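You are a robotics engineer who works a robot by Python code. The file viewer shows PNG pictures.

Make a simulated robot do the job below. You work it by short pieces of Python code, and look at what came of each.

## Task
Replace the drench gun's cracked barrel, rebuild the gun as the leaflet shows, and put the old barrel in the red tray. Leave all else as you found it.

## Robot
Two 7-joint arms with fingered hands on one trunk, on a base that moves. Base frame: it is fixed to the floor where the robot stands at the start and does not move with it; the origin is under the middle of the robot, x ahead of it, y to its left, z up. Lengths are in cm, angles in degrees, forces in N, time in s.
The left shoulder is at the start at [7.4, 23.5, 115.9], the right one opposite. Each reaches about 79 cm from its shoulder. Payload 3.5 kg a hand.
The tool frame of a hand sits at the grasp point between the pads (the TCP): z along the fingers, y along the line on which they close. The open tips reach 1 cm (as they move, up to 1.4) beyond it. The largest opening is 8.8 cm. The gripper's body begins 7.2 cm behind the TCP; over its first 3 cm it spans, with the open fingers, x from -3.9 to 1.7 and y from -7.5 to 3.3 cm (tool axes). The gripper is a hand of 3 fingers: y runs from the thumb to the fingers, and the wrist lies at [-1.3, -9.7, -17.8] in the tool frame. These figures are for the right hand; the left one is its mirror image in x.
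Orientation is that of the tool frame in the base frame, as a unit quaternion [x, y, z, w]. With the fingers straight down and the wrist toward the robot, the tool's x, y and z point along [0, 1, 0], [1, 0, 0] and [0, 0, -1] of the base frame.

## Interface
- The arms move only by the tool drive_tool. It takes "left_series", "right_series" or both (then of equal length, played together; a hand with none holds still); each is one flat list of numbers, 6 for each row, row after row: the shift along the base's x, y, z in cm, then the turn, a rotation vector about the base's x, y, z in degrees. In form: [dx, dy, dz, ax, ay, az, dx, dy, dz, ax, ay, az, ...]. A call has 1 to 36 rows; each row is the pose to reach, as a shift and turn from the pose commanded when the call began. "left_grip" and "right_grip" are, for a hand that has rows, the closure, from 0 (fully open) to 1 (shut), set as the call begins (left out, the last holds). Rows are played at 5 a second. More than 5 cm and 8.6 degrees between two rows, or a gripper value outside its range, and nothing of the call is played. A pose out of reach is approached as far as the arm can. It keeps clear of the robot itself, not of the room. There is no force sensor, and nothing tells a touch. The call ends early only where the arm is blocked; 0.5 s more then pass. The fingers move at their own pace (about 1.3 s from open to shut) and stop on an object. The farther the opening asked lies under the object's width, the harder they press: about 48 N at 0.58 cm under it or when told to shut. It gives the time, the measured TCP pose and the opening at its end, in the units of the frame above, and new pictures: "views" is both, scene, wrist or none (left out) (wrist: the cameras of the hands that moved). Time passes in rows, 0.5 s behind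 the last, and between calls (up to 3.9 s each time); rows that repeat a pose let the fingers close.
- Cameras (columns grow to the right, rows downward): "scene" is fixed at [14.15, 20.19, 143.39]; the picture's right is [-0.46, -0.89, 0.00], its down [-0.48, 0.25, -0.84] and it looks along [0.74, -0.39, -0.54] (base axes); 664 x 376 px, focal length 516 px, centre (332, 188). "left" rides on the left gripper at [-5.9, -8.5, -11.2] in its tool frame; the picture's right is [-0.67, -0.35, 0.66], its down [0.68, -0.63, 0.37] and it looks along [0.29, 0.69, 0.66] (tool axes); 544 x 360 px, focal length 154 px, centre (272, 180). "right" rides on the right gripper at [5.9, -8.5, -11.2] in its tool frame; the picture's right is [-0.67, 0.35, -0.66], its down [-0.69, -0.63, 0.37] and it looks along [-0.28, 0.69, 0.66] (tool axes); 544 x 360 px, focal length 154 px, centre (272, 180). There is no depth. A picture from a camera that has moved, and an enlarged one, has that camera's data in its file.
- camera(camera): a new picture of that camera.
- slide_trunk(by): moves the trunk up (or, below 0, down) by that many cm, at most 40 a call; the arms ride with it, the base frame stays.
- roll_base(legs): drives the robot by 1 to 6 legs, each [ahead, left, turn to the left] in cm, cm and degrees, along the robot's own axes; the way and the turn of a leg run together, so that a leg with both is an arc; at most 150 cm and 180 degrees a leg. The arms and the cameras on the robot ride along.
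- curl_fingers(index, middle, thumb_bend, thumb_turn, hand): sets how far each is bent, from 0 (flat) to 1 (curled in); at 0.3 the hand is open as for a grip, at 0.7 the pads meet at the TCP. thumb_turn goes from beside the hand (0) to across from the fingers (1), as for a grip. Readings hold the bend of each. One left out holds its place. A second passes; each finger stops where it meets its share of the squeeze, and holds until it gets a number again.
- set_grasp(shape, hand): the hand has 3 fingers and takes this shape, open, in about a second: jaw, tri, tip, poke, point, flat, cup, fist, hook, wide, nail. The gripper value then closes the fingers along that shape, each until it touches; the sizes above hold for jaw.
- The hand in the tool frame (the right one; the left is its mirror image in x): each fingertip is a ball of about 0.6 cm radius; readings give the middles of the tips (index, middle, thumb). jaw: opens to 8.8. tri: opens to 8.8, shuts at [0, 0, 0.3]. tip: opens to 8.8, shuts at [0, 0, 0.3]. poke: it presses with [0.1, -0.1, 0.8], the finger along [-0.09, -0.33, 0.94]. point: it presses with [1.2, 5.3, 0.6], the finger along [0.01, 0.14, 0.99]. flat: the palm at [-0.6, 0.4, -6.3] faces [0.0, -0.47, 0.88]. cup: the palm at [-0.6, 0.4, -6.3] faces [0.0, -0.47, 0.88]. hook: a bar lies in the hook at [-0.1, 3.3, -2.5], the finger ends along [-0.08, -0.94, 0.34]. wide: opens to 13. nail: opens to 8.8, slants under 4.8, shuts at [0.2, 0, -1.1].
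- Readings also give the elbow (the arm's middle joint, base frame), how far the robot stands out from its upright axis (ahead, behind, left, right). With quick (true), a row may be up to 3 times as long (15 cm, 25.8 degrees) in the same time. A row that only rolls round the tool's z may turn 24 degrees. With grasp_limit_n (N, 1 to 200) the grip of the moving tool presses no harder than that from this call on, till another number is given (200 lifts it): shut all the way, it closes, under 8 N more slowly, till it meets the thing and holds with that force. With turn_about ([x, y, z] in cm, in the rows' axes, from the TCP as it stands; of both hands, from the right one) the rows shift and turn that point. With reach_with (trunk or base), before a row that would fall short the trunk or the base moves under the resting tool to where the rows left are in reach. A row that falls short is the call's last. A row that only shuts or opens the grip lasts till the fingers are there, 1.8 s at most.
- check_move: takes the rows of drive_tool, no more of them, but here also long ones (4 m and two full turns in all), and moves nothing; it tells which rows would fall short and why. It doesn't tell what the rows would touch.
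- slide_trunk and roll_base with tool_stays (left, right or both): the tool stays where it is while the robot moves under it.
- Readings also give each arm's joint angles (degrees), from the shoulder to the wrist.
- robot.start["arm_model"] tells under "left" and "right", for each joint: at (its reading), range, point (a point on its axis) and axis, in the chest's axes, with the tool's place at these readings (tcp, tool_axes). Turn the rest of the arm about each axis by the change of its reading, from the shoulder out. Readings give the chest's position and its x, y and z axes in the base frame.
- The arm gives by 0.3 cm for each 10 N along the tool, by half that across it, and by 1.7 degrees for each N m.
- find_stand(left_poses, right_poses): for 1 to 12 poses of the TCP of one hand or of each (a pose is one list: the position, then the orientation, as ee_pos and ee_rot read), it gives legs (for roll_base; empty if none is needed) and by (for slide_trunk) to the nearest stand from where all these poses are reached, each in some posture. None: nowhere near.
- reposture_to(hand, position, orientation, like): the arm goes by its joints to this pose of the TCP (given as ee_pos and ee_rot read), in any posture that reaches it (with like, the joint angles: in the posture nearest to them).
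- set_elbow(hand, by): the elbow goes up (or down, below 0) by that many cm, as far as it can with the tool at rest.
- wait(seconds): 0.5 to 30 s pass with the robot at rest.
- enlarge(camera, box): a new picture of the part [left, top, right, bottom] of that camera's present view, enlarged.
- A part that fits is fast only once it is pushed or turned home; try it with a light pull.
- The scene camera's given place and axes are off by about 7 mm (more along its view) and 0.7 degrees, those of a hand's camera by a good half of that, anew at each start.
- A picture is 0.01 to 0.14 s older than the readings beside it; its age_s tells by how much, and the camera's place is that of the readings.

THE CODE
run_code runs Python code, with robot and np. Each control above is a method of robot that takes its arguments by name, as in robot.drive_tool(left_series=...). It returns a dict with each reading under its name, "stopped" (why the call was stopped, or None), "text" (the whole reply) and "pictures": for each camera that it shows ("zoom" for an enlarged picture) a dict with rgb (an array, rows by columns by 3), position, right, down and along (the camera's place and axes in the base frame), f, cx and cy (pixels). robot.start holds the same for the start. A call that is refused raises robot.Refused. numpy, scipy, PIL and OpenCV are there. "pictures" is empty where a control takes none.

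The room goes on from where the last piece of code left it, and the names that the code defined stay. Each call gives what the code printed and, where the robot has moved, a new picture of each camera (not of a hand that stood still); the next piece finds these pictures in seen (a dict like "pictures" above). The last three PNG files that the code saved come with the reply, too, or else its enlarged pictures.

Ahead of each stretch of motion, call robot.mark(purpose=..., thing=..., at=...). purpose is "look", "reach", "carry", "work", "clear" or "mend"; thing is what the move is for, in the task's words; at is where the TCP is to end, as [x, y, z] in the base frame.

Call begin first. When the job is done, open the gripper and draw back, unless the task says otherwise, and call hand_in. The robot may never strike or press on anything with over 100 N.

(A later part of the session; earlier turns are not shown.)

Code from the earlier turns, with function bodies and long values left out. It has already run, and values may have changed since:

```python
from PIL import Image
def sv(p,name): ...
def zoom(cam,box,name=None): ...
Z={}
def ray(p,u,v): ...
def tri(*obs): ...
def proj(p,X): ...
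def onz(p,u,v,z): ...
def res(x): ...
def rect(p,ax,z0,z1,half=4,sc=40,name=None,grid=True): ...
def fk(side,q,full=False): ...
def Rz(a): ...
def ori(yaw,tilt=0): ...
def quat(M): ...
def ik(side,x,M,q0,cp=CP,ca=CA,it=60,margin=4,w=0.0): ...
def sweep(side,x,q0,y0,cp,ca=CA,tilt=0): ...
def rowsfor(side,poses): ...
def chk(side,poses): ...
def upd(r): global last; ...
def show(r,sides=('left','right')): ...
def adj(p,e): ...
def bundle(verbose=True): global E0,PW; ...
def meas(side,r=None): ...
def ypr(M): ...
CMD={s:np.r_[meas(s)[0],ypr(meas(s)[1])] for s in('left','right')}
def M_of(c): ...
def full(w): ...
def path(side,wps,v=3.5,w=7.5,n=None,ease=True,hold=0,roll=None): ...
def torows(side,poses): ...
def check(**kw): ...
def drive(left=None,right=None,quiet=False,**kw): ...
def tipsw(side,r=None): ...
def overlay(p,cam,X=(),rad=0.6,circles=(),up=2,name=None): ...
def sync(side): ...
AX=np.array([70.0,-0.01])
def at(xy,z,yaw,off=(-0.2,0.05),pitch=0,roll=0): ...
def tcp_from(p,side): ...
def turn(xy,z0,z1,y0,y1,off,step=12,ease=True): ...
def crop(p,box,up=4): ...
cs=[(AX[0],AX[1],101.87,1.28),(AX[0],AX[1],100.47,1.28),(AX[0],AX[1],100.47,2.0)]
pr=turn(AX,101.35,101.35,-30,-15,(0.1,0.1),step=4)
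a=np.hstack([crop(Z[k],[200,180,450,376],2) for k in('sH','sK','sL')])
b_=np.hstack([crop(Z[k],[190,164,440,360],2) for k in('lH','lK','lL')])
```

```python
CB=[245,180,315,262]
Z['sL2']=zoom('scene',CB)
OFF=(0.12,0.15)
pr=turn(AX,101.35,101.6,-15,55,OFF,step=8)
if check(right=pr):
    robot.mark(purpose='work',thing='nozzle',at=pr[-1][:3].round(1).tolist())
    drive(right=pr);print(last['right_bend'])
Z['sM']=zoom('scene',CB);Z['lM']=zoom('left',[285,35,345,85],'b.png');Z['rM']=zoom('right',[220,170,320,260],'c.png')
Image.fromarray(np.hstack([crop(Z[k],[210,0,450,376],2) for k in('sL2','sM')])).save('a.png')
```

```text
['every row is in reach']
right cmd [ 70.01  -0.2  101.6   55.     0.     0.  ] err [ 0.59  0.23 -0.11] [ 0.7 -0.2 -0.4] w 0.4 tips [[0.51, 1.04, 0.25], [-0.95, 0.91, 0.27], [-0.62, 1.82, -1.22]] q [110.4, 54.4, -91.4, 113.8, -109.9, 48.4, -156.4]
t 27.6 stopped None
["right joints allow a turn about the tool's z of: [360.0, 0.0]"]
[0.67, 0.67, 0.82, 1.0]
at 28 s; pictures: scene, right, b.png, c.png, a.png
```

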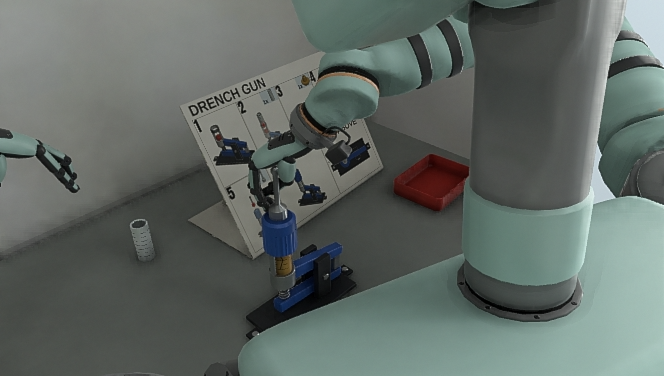

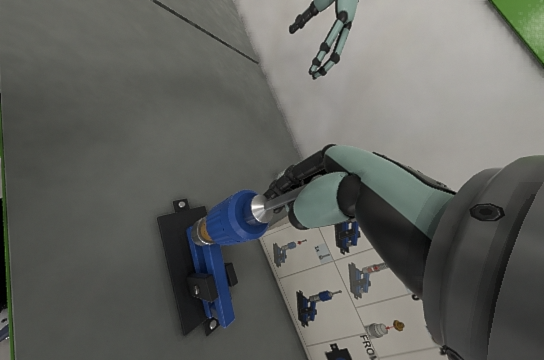

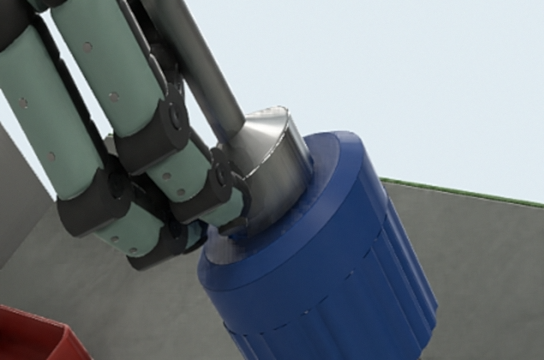

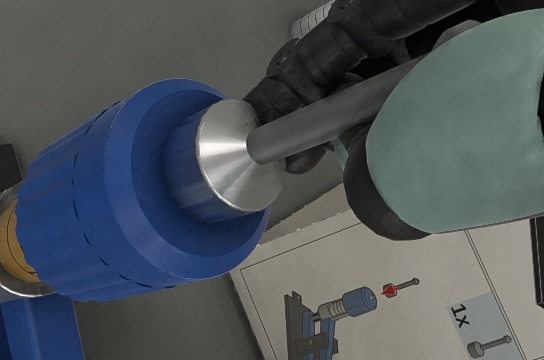

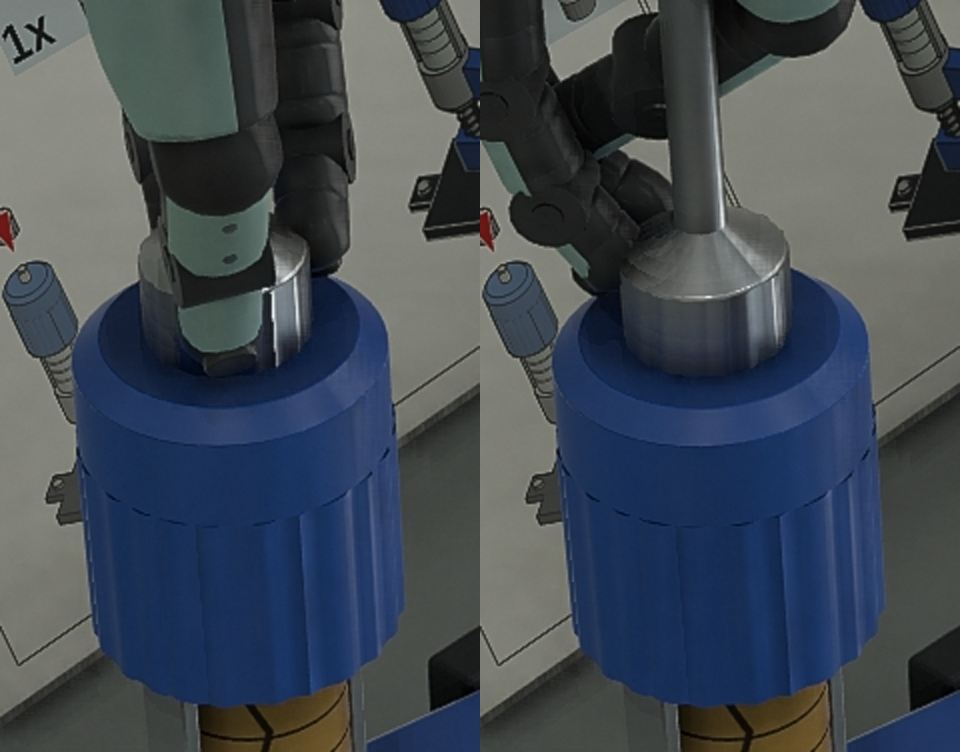

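```python
pr=[at(AX,102.2,55,(0.7,-0.1)),at(AX,102.9,55,(1.2,-0.1)),at(AX,103.1,55,(1.3,-0.1)),at(AX,103.1,55,(1.3,-0.1))]
robot.mark(purpose='mend',thing='nozzle',at=pr[-1][:3].round(1).tolist())
drive(right=pr,right_grip=0.55);print(last['right_bend'])
Z['sN']=zoom('scene',[240,160,320,245]);Z['sN2']=zoom('scene',[240,225,320,310])
Image.fromarray(np.hstack([crop(Z[k],[230,0,430,376],3) for k in('s4','sN')])).save('a.png')
Image.fromarray(np.hstack([crop(Z[k],[230,0,430,250],3) for k in('s5','sN2')])).save('b.png')
```

```text
right cmd [ 71.12  -0.67 103.1   55.     0.     0.  ] err [-0.09  0.07 -0.06] [-0.  -0.1 -0.2] w 3.92 tips [[0.47, 2.61, 0.25], [-0.94, 2.59, 0.25], [0.02, -2.59, 0.17]] q [111.6, 54.7, -90.6, 111.0, -104.4, 50.2, -162.8]
t 29.6 stopped None
["right joints allow a turn about the tool's z of: [360.0, 0.0]"]
[0.52, 0.52, 0.51, 1.0]
at 30 s; pictures: scene, right, a.png, b.png
```

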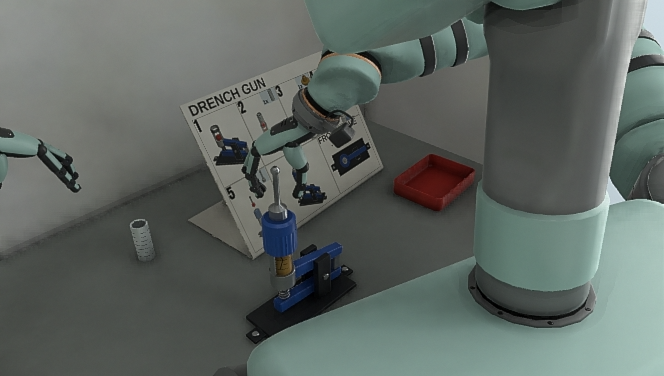

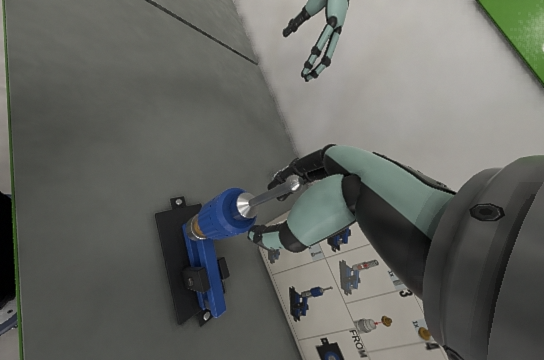

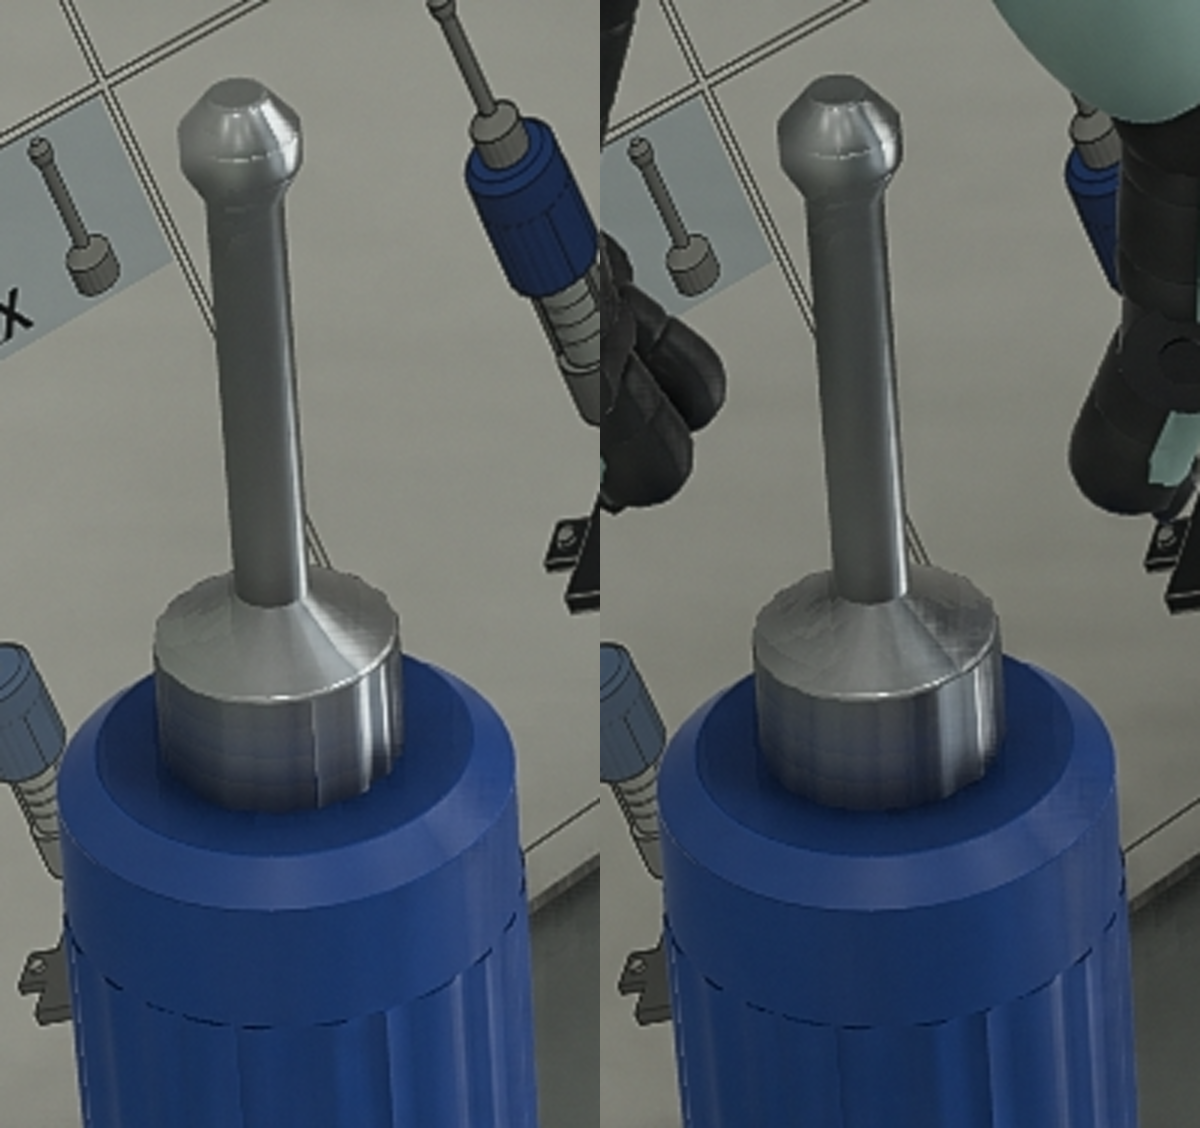

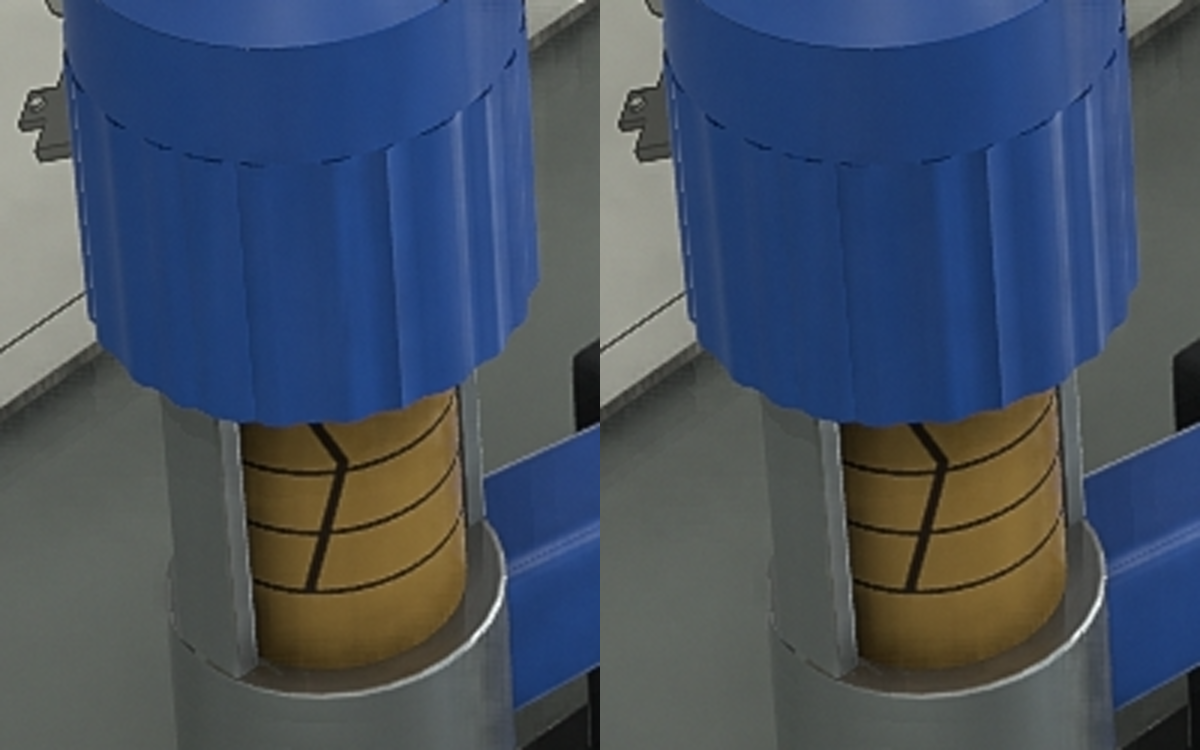

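```python
def roll(c,y1,step=18):
    y0=c[3];n=int(np.ceil(abs(y1-y0)/step))+1;sp=np.ones(n)
    if n>=3: sp[0]=sp[-1]=0.5
    out=[]
    for t in np.cumsum(sp)/sp.sum():
        d=np.array(c,float);d[3]=y0+(y1-y0)*t;out.append(d)
    return out
OFF=(-0.1,0.02)
c0=at(AX,102.9,47,(0.5,0));c1=at(AX,102.6,39,(0,0))
pr=[c0,c1]+roll(c1,-150,16)+[at(AX,102.0,-158,(-0.05,0)),at(AX,101.55,-163,OFF),at(AX,101.38,-165,OFF)]
if check(right=pr):
    robot.mark(purpose='reach',thing='nozzle',at=pr[-1][:3].round(1).tolist())
    drive(right=pr,right_grip=0.6)
Z['sO']=zoom('scene',[245,180,315,235]);Z['lO']=zoom('left',[285,35,345,85])
overlay(Z['sO'],'s',list(tipsw('right')),circles=cs,name='a.png');overlay(Z['lO'],'l',list(tipsw('right')),circles=cs,name='b.png');
```

```text
['every row is in reach']
right cmd [  70.05   -0.1   101.38 -165.      0.      0.  ] err [-0.11 -0.02 -0.03] [-0.1  0.1 -0. ] w 3.46 tips [[0.57, 2.39, 0.28], [-0.85, 2.42, 0.44], [0.01, -2.4, 0.24]] q [110.3, 19.4, -90.1, 55.4, -102.4, 143.8, -12.5]
t 34.2 stopped None
["right joints allow a turn about the tool's z of: [150.0, -220.0]"]
at 34 s; pictures: scene, right, a.png, b.png
```

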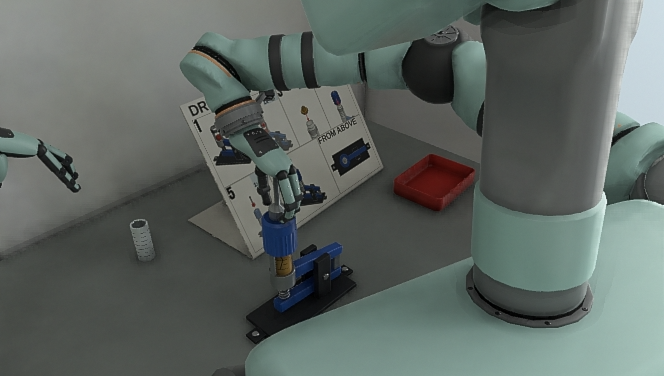

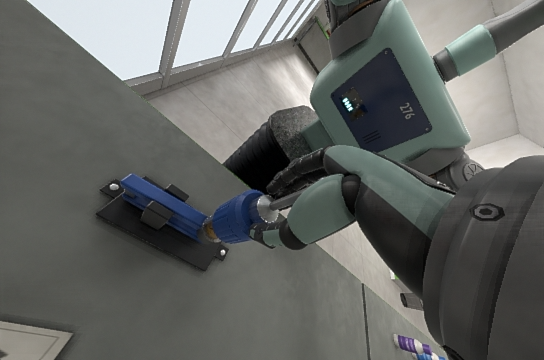

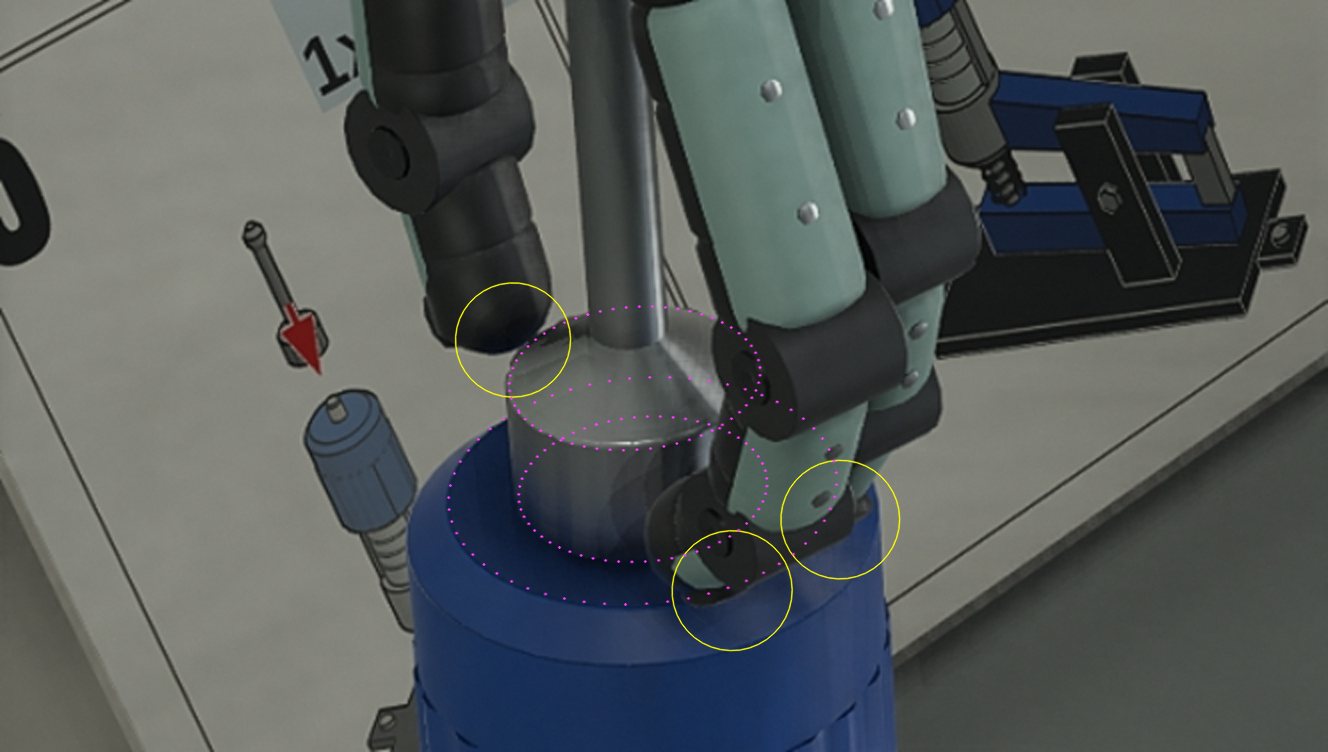

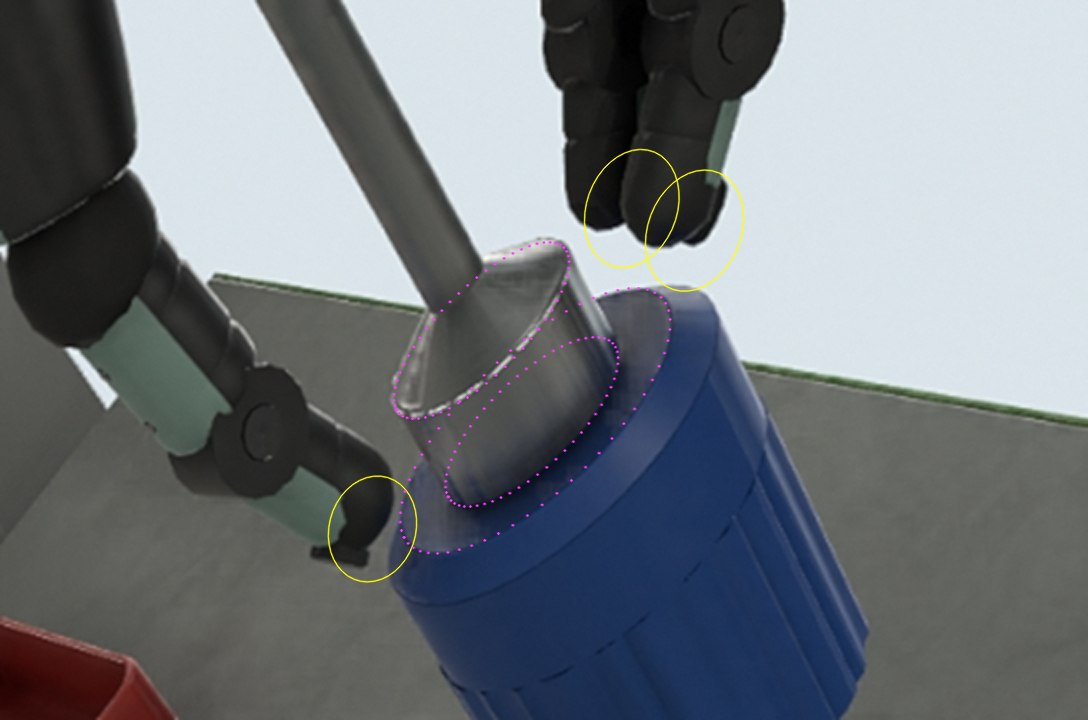

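```python
def centre(side,r=None):
    t=np.array((r or last)[side+'_fingertips'])[:,:2]
    A=2*(t[1:]-t[0]);b=(t[1:]**2).sum(1)-(t[0]**2).sum();c=np.linalg.solve(A,b)
    return c.round(2),round(float(np.linalg.norm(t[0]-c)),2)
robot.mark(purpose='work',thing='nozzle',at=[70,0,101.6])
drive(right=[CMD['right']],right_grip=1.0,grasp_limit_n=20);print(centre('right'))
c_,r_=centre('right')
if abs(c_[0]+0.1)<0.3:
    drive(right=turn(AX,101.4,101.6,-165,-65,OFF,step=8));print(centre('right'))
Z['sP']=zoom('scene',[240,160,320,245]);Z['rP']=zoom('right',[220,170,320,260],'b.png')
Image.fromarray(np.hstack([crop(Z[k],[230,0,430,376],2) for k in('s4','sN','sP')])).save('a.png')
```

```text
right cmd [  70.05   -0.1   101.38 -165.      0.      0.  ] err [-0.05  0.08  0.05] [-0.1  0.1 -0. ] w 1.57 tips [[0.62, 1.48, 0.33], [-0.89, 1.29, 0.31], [0.06, -1.55, 0.21]] q [110.3, 19.4, -90.0, 55.5, -102.4, 143.8, -12.3]
t 36.2 stopped None
["right joints allow a turn about the tool's z of: [150.0, -220.0]"]
(array([0.04, 0.02]), 1.57)
right cmd [ 70.08   0.05 101.6  -65.     0.     0.  ] err [-0.05  0.08 -0.22] [-0.   0.1  0.1] w 1.56 tips [[0.62, 1.48, 0.33], [-0.89, 1.29, 0.31], [0.21, -1.61, 0.17]] q [125.8, 22.0, -101.7, 89.3, -119.5, 119.7, -71.3]
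t 39.3 stopped None
["right joints allow a turn about the tool's z of: [250.0, -120.0]"]
(array([ 0.04, -0.02]), 1.6)
at 39 s; pictures: scene, right, b.png, a.png
```

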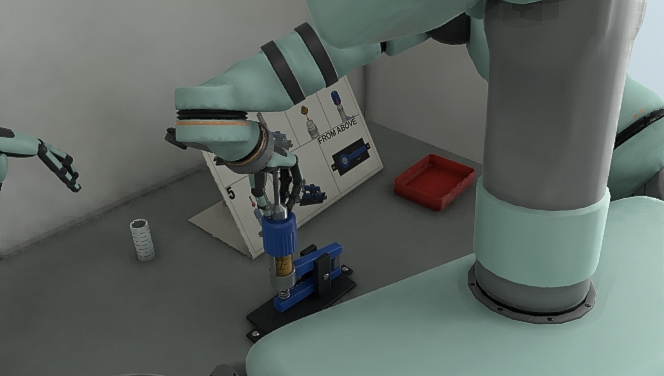

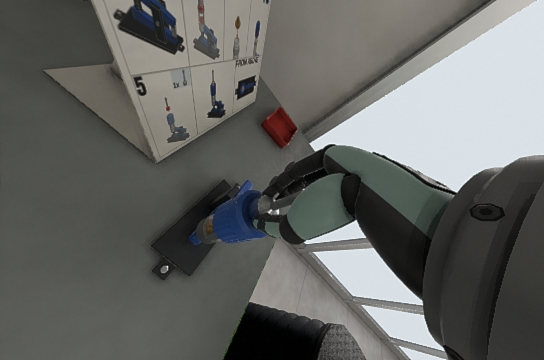

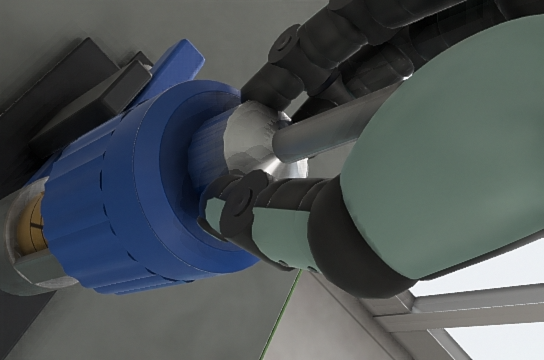

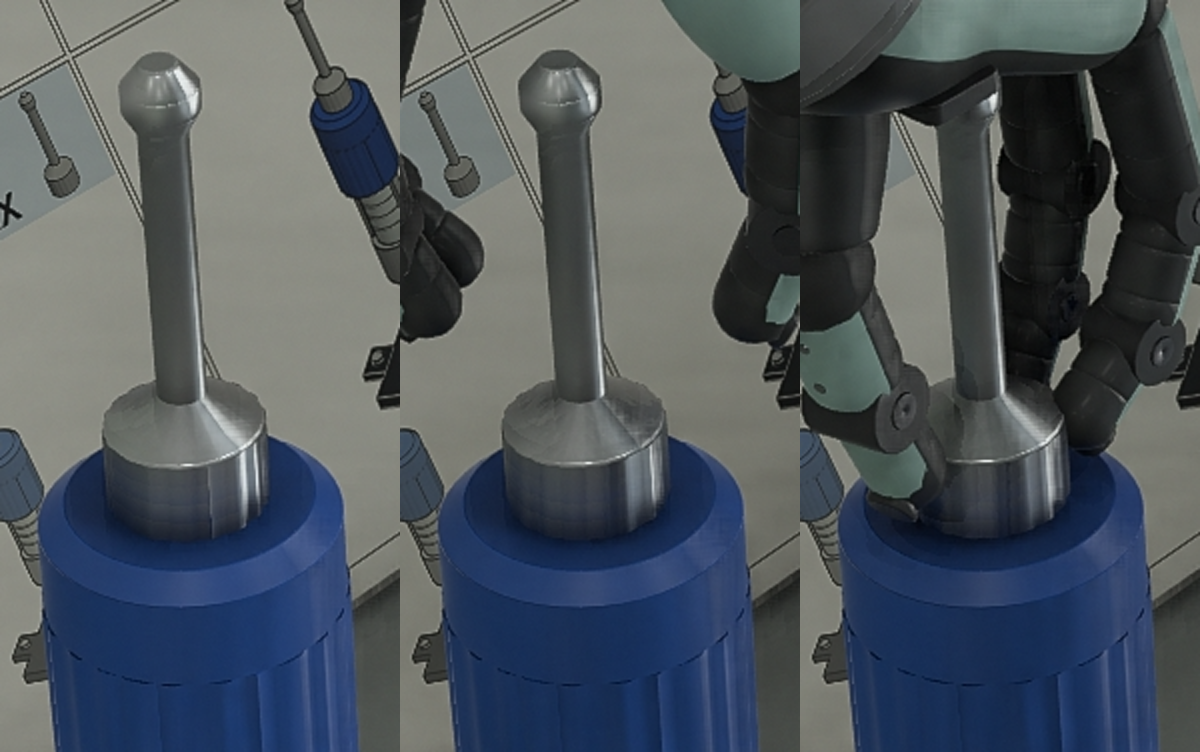

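```python
OFF=(-0.05,0.0)
drive(right=turn(AX,101.6,101.8,-65,50,OFF,step=8));print(centre('right'))
Z['sQ']=zoom('scene',[240,160,320,245]);Z['rQ']=zoom('right',[220,170,320,260],'b.png')
Image.fromarray(np.hstack([crop(Z[k],[230,0,430,376],2) for k in('s4','sP','sQ')])).save('a.png')
```

```text
right cmd [ 69.96   0.02 101.8   50.     0.     0.  ] err [-0.06 -0.07 -0.32] [ 0.   0.1 -0.1] w 1.57 tips [[0.75, 1.42, 0.25], [-0.89, 1.29, 0.31], [0.12, -1.45, 0.19]] q [113.4, 53.3, -94.3, 115.1, -113.6, 49.4, -147.3]
t 42.9 stopped None
["right joints allow a turn about the tool's z of: [360.0, -10.0]"]
(array([0.03, 0.07]), 1.53)
at 43 s; pictures: scene, right, b.png, a.png
```

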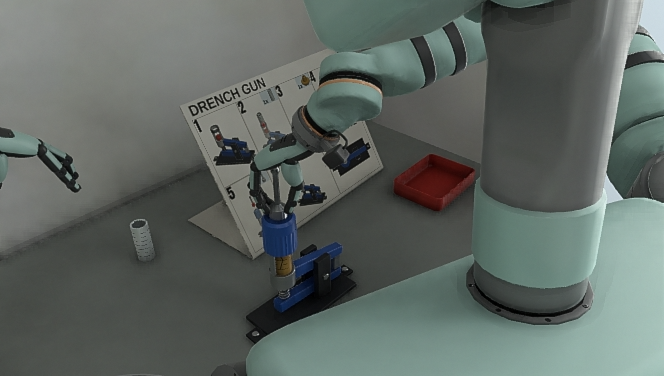

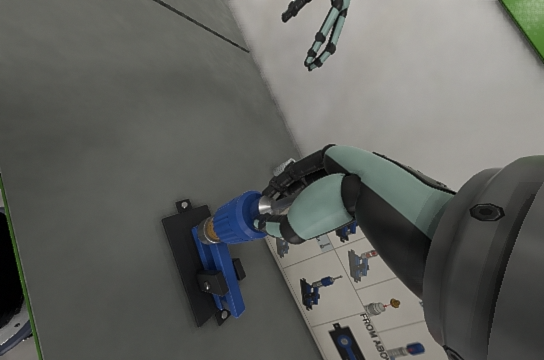

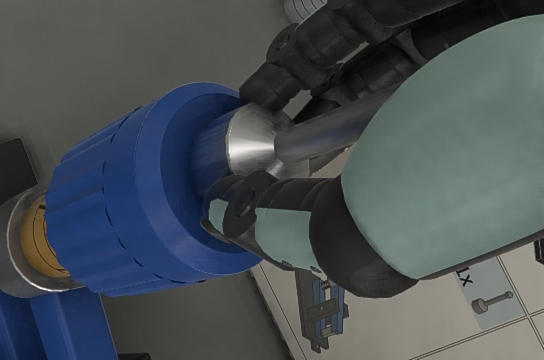

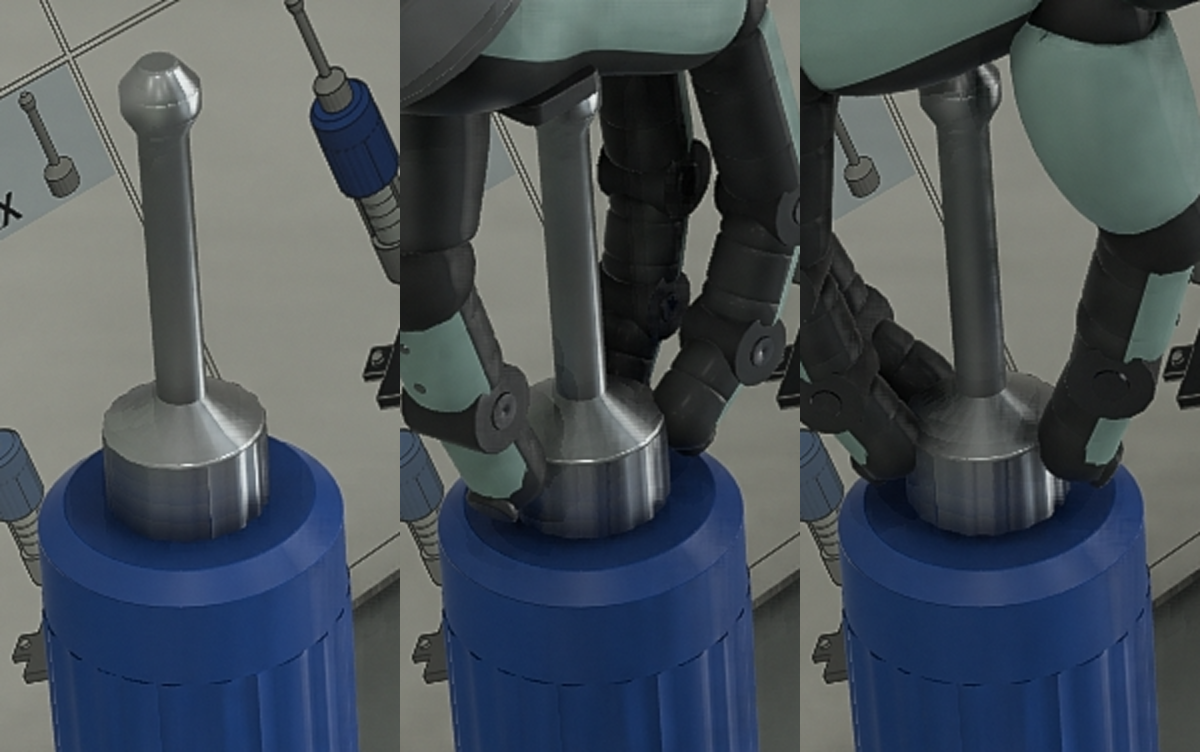

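```python
def rewind(side,y1,z,grip,off,lift=0.0,step=18):
    y0=CMD[side][3];sg=np.sign(y1-y0)
    c0=at(AX,z+lift,y0,(0,0))
    p=[c0]+roll(c0,y1-sg*6,step)+[at(AX,z,y1,off)]
    return p
pr=rewind('right',-188,101.45,0.6,(-0.13,0.0))
ok=check(right=pr)
if ok:
    robot.mark(purpose='work',thing='nozzle',at=pr[-1][:3].round(1).tolist())
    drive(right=pr,right_grip=0.58)
    drive(right=[CMD['right']],right_grip=1.0,grasp_limit_n=20);print(centre('right'))
    c_,r_=centre('right')
    pr=turn(AX,101.6,101.9,-188,55,(-0.08,0),step=8.2);print(len(pr))
    if abs(c_[0]+0.05)<0.25 and check(right=pr):
        drive(right=pr);print(centre('right'))
Z['sR']=zoom('scene',[240,160,320,245]);Z['rR']=zoom('right',[220,170,320,260],'b.png')
Image.fromarray(np.hstack([crop(Z[k],[230,0,430,376],2) for k in('s4','sQ','sR')])).save('a.png')
```

```text
['every row is in reach']
right cmd [  69.98   -0.14  101.45 -188.      0.      0.  ] err [-0.07 -0.02  0.09] [-0.1 -0.2 -0.4] w 3.82 tips [[0.48, 2.5, 0.34], [-0.91, 2.5, 0.32], [0.01, -2.54, 0.18]] q [101.3, 25.1, -75.5, 61.3, -99.3, 132.7, 21.2]
t 46.7 stopped None
["right joints allow a turn about the tool's z of: [120.0, -250.0]"]
right cmd [  69.98   -0.14  101.45 -188.      0.      0.  ] err [0.02 0.04 0.08] [-0.1 -0.1 -0.3] w 1.9 tips [[0.49, 1.29, 0.37], [-1.06, 1.43, 0.33], [0.0, -1.71, 0.14]] q [101.3, 25.0, -75.6, 61.2, -99.3, 132.8, 21.0]
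t 48.4 stopped None
["right joints allow a turn about the tool's z of: [120.0, -250.0]"]
(array([-0.42, -0.1 ]), 1.66)
31
at 48 s; pictures: scene, right, b.png, a.png
```

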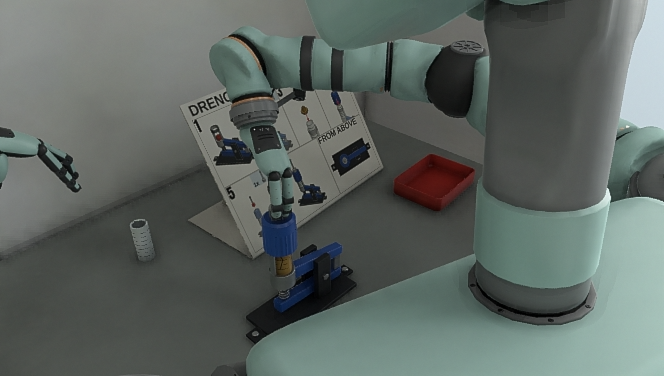

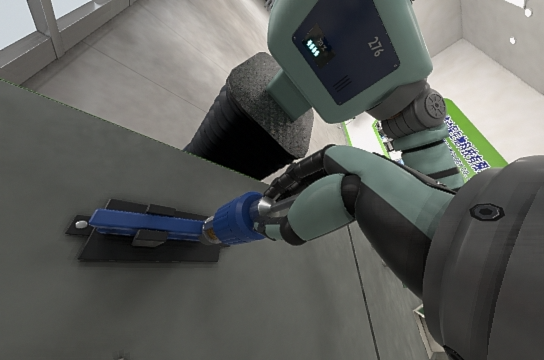

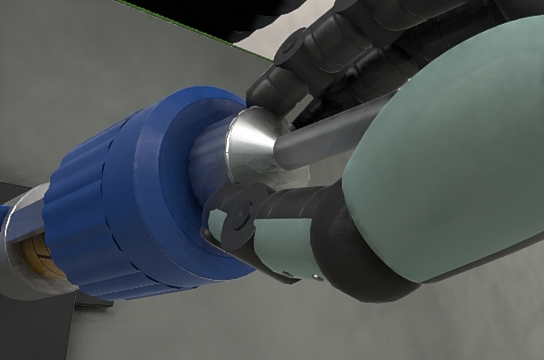

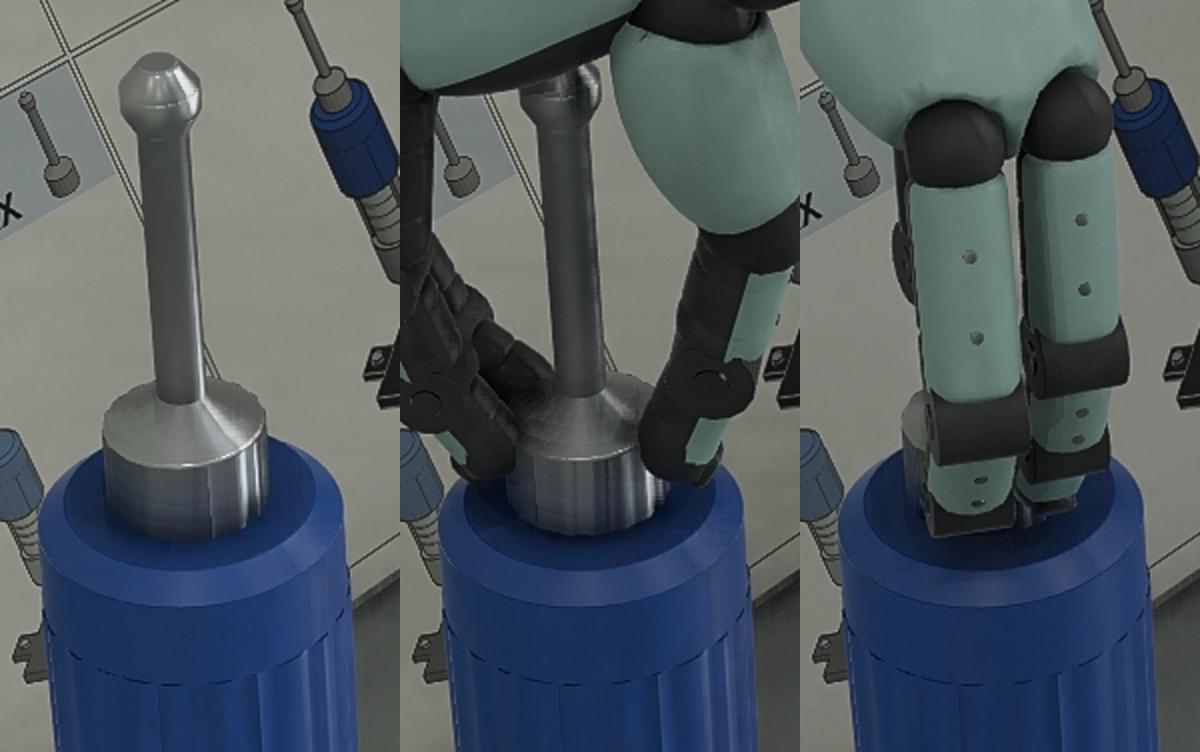

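```python
pr=turn(AX,101.6,101.9,-188,55,(-0.1,0),step=8.2)
if check(right=pr):
    drive(right=pr);print(centre('right'))
Z['sR']=zoom('scene',[240,160,320,245]);Z['rR']=zoom('right',[220,170,320,260],'b.png')
Image.fromarray(np.hstack([crop(Z[k],[230,0,430,376],2) for k in('s4','sQ','sR')])).save('a.png')
```

```text
['every row is in reach']
right cmd [ 69.92   0.05 101.9   55.     0.     0.  ] err [-0.27  0.12 -0.31] [-0.5  0.   0.2] w 1.64 tips [[0.4, 1.41, 0.29], [-0.99, 1.58, 0.28], [-0.26, -1.46, 0.22]] q [112.6, 53.5, -93.5, 113.9, -108.4, 47.9, -156.2]
t 55.0 stopped None
["right joints allow a turn about the tool's z of: [360.0, 0.0]"]
(array([-0.47,  0.1 ]), 1.57)
at 55 s; pictures: scene, right, b.png, a.png
```

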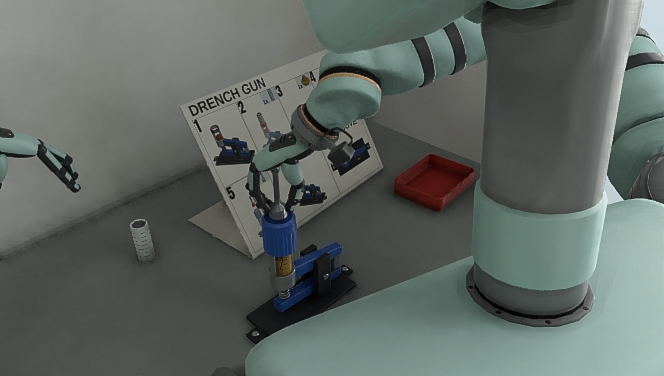

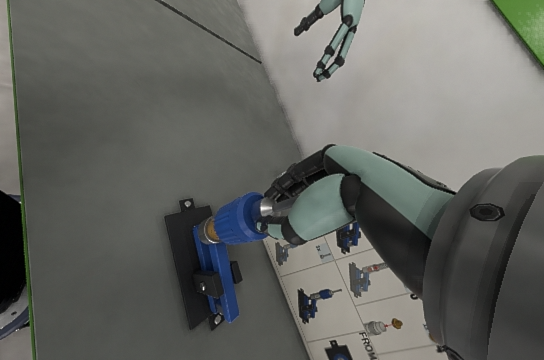

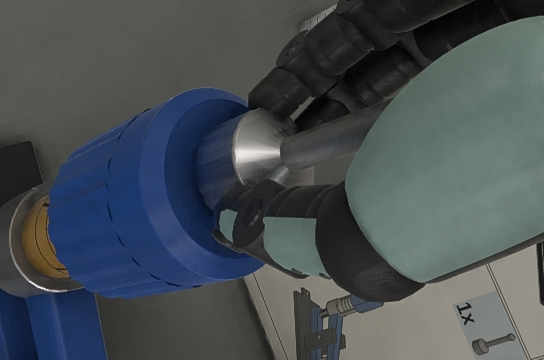

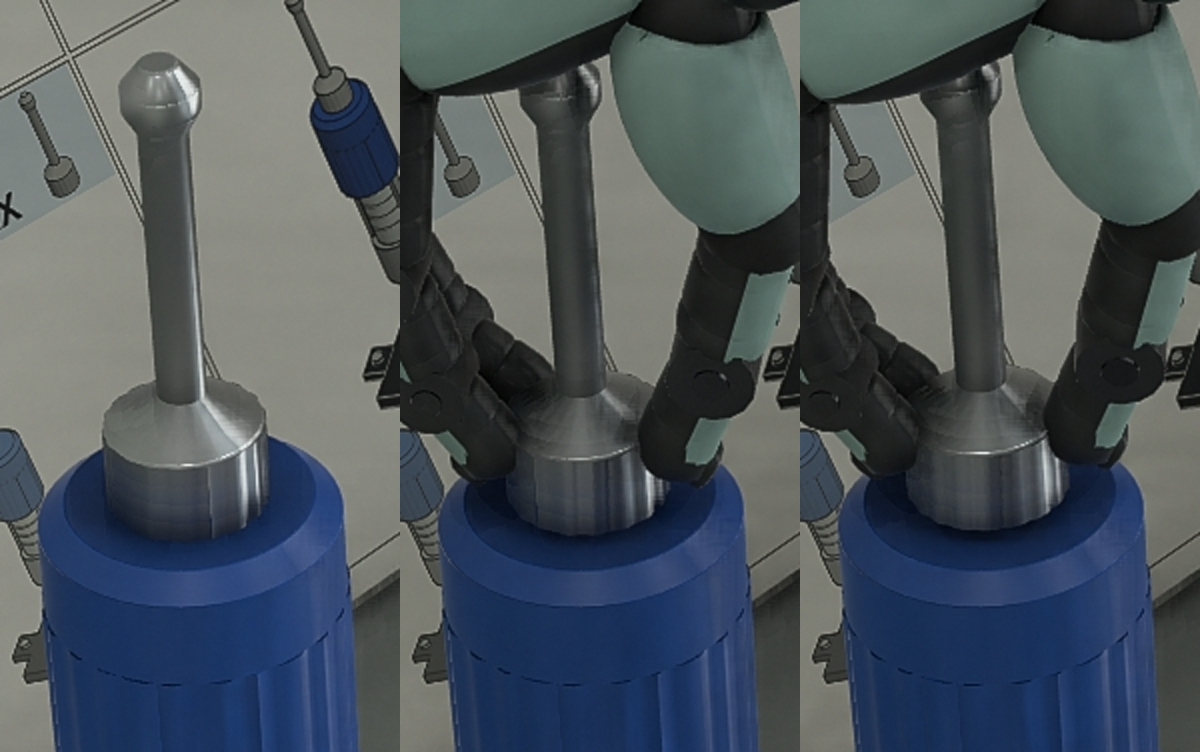

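```python
pr=rewind('right',-188,101.52,0.6,(-0.03,0.0))
drive(right=pr,right_grip=0.58,quiet=True)
drive(right=[CMD['right']],right_grip=1.0,grasp_limit_n=20);print(centre('right'))
pr=turn(AX,101.7,102.05,-188,0,(-0.08,0),step=8.2)
drive(right=pr);print(centre('right'))
Z['sS']=zoom('scene',[240,160,320,245]);Z['rS']=zoom('right',[220,170,320,260],'b.png');zoom('left',[285,35,345,85],'c.png')
Image.fromarray(np.hstack([crop(Z[k],[230,0,430,376],2) for k in('s4','sR','sS')])).save('a.png')
```

```text
["right joints allow a turn about the tool's z of: [120.0, -250.0]"]
right cmd [  70.     -0.04  101.52 -188.      0.      0.  ] err [-0.07  0.16 -0.03] [ 0.   0.2 -0. ] w 1.8 tips [[0.45, 1.39, 0.39], [-0.91, 1.15, 0.25], [-0.13, -1.88, 0.17]] q [101.0, 24.7, -74.4, 60.8, -100.8, 134.3, 20.3]
t 60.2 stopped None
["right joints allow a turn about the tool's z of: [120.0, -250.0]"]
(array([ 0.03, -0.22]), 1.67)
right cmd [ 70.     0.07 102.05   0.     0.     0.  ] err [-0.01 -0.09 -0.41] [ 0.  -0.2  0. ] w 1.38 tips [[0.42, 1.35, 0.48], [-1.0, 1.18, 0.4], [0.02, -1.77, 0.2]] q [123.0, 41.0, -98.5, 115.6, -132.9, 84.4, -98.0]
t 65.4 stopped None
["right joints allow a turn about the tool's z of: [310.0, -60.0]"]
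(array([-0.12, -0.17]), 1.61)
at 65 s; pictures: scene, right, b.png, c.png, a.png
```

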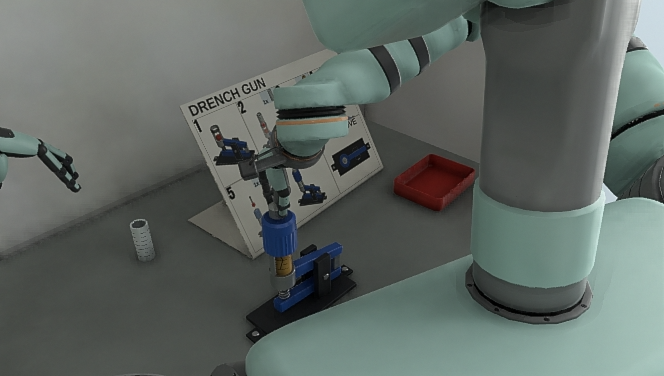

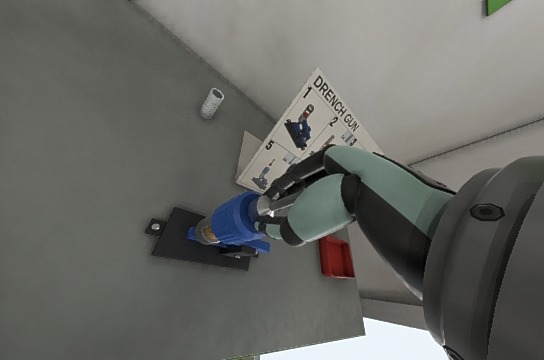

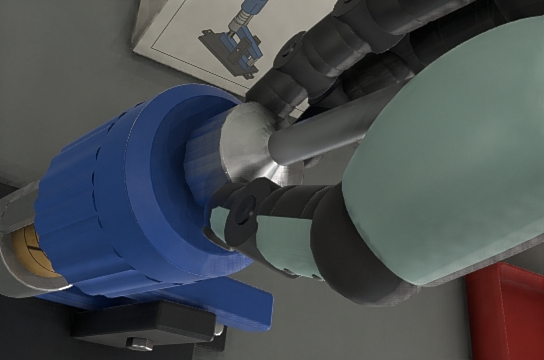

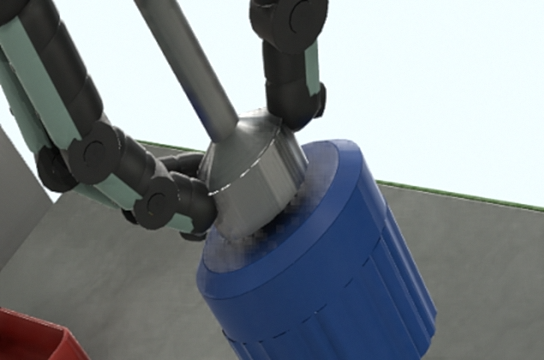

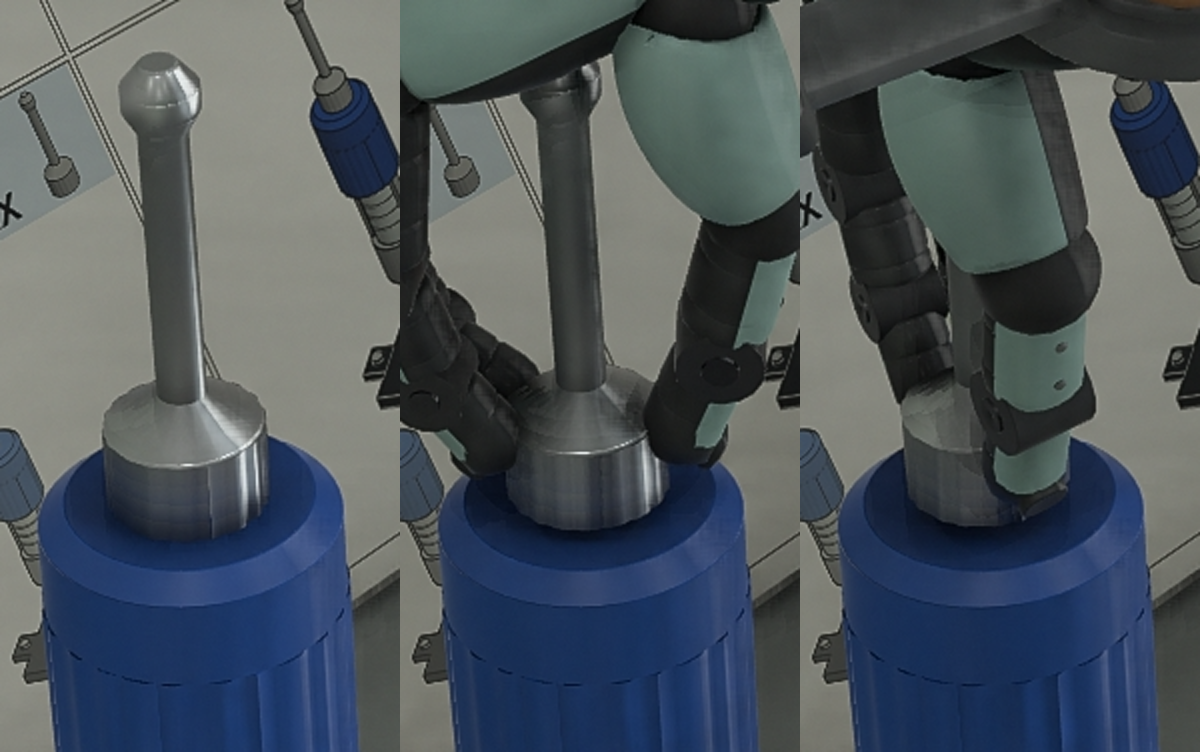

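```python
def zerr(side='right'):
    xc,_=tcp_from(robot.camera(camera=side)['pictures'][side],side)
    return round(float((meas(side)[0][2]+xc[2])/2-CMD[side][2]),2)
ANG=737
drive(right=turn(AX,102.05,102.07,0,55,(-0.08,0),step=8.2),quiet=True);ANG+=55;print(ANG,zerr())
def nstroke(y0=-188,y1=55,pitch=0.15,zg=101.3,force=20,op=0.58,pull=0.35):
    global ANG
    z=zg+pitch*ANG/360
    drive(right=rewind('right',y0,z,op,(-0.05,0.0)),right_grip=op,quiet=True)
    drive(right=[CMD['right']],right_grip=1.0,grasp_limit_n=force,quiet=True);c_,r_=centre('right');print(c_,r_)
    if abs(c_[0]+0.1)>0.5: return False
    c1=at(AX,z+pull+pitch*(y1-y0)/360,y0+10,(0,0))
    drive(right=[at(AX,z+0.2,y0+3,(-0.05,0)),c1]+roll(c1,y1,12));ANG+=y1-y0
    print(ANG,centre('right'),zerr());return True
if zerr()<-0.18: nstroke()
Z['sT']=zoom('scene',[240,160,320,245]);Z['rT']=zoom('right',[220,170,320,260],'b.png')
Image.fromarray(np.hstack([crop(Z[k],[230,0,430,376],2) for k in('s4','sS','sT')])).save('a.png')
```

```text
["right joints allow a turn about the tool's z of: [360.0, 0.0]"]
792 -0.22
["right joints allow a turn about the tool's z of: [120.0, -250.0]"]
["right joints allow a turn about the tool's z of: [120.0, -250.0]"]
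[-0.24 -0.1 ] 1.58
right cmd [ 70.    -0.01 102.08  55.     0.     0.  ] err [-0.14  0.17 -0.17] [-0.3 -0.1 -0. ] w 1.51 tips [[0.3, 1.5, 0.36], [-0.92, 1.43, 0.51], [-0.19, -1.62, 0.21]] q [113.0, 53.8, -93.4, 113.9, -108.0, 47.9, -156.2]
t 78.0 stopped None
["right joints allow a turn about the tool's z of: [360.0, 0.0]"]
1035 (array([-0.23, -0.02]), 1.6) -0.15
at 78 s; pictures: scene, right, b.png, a.png
```

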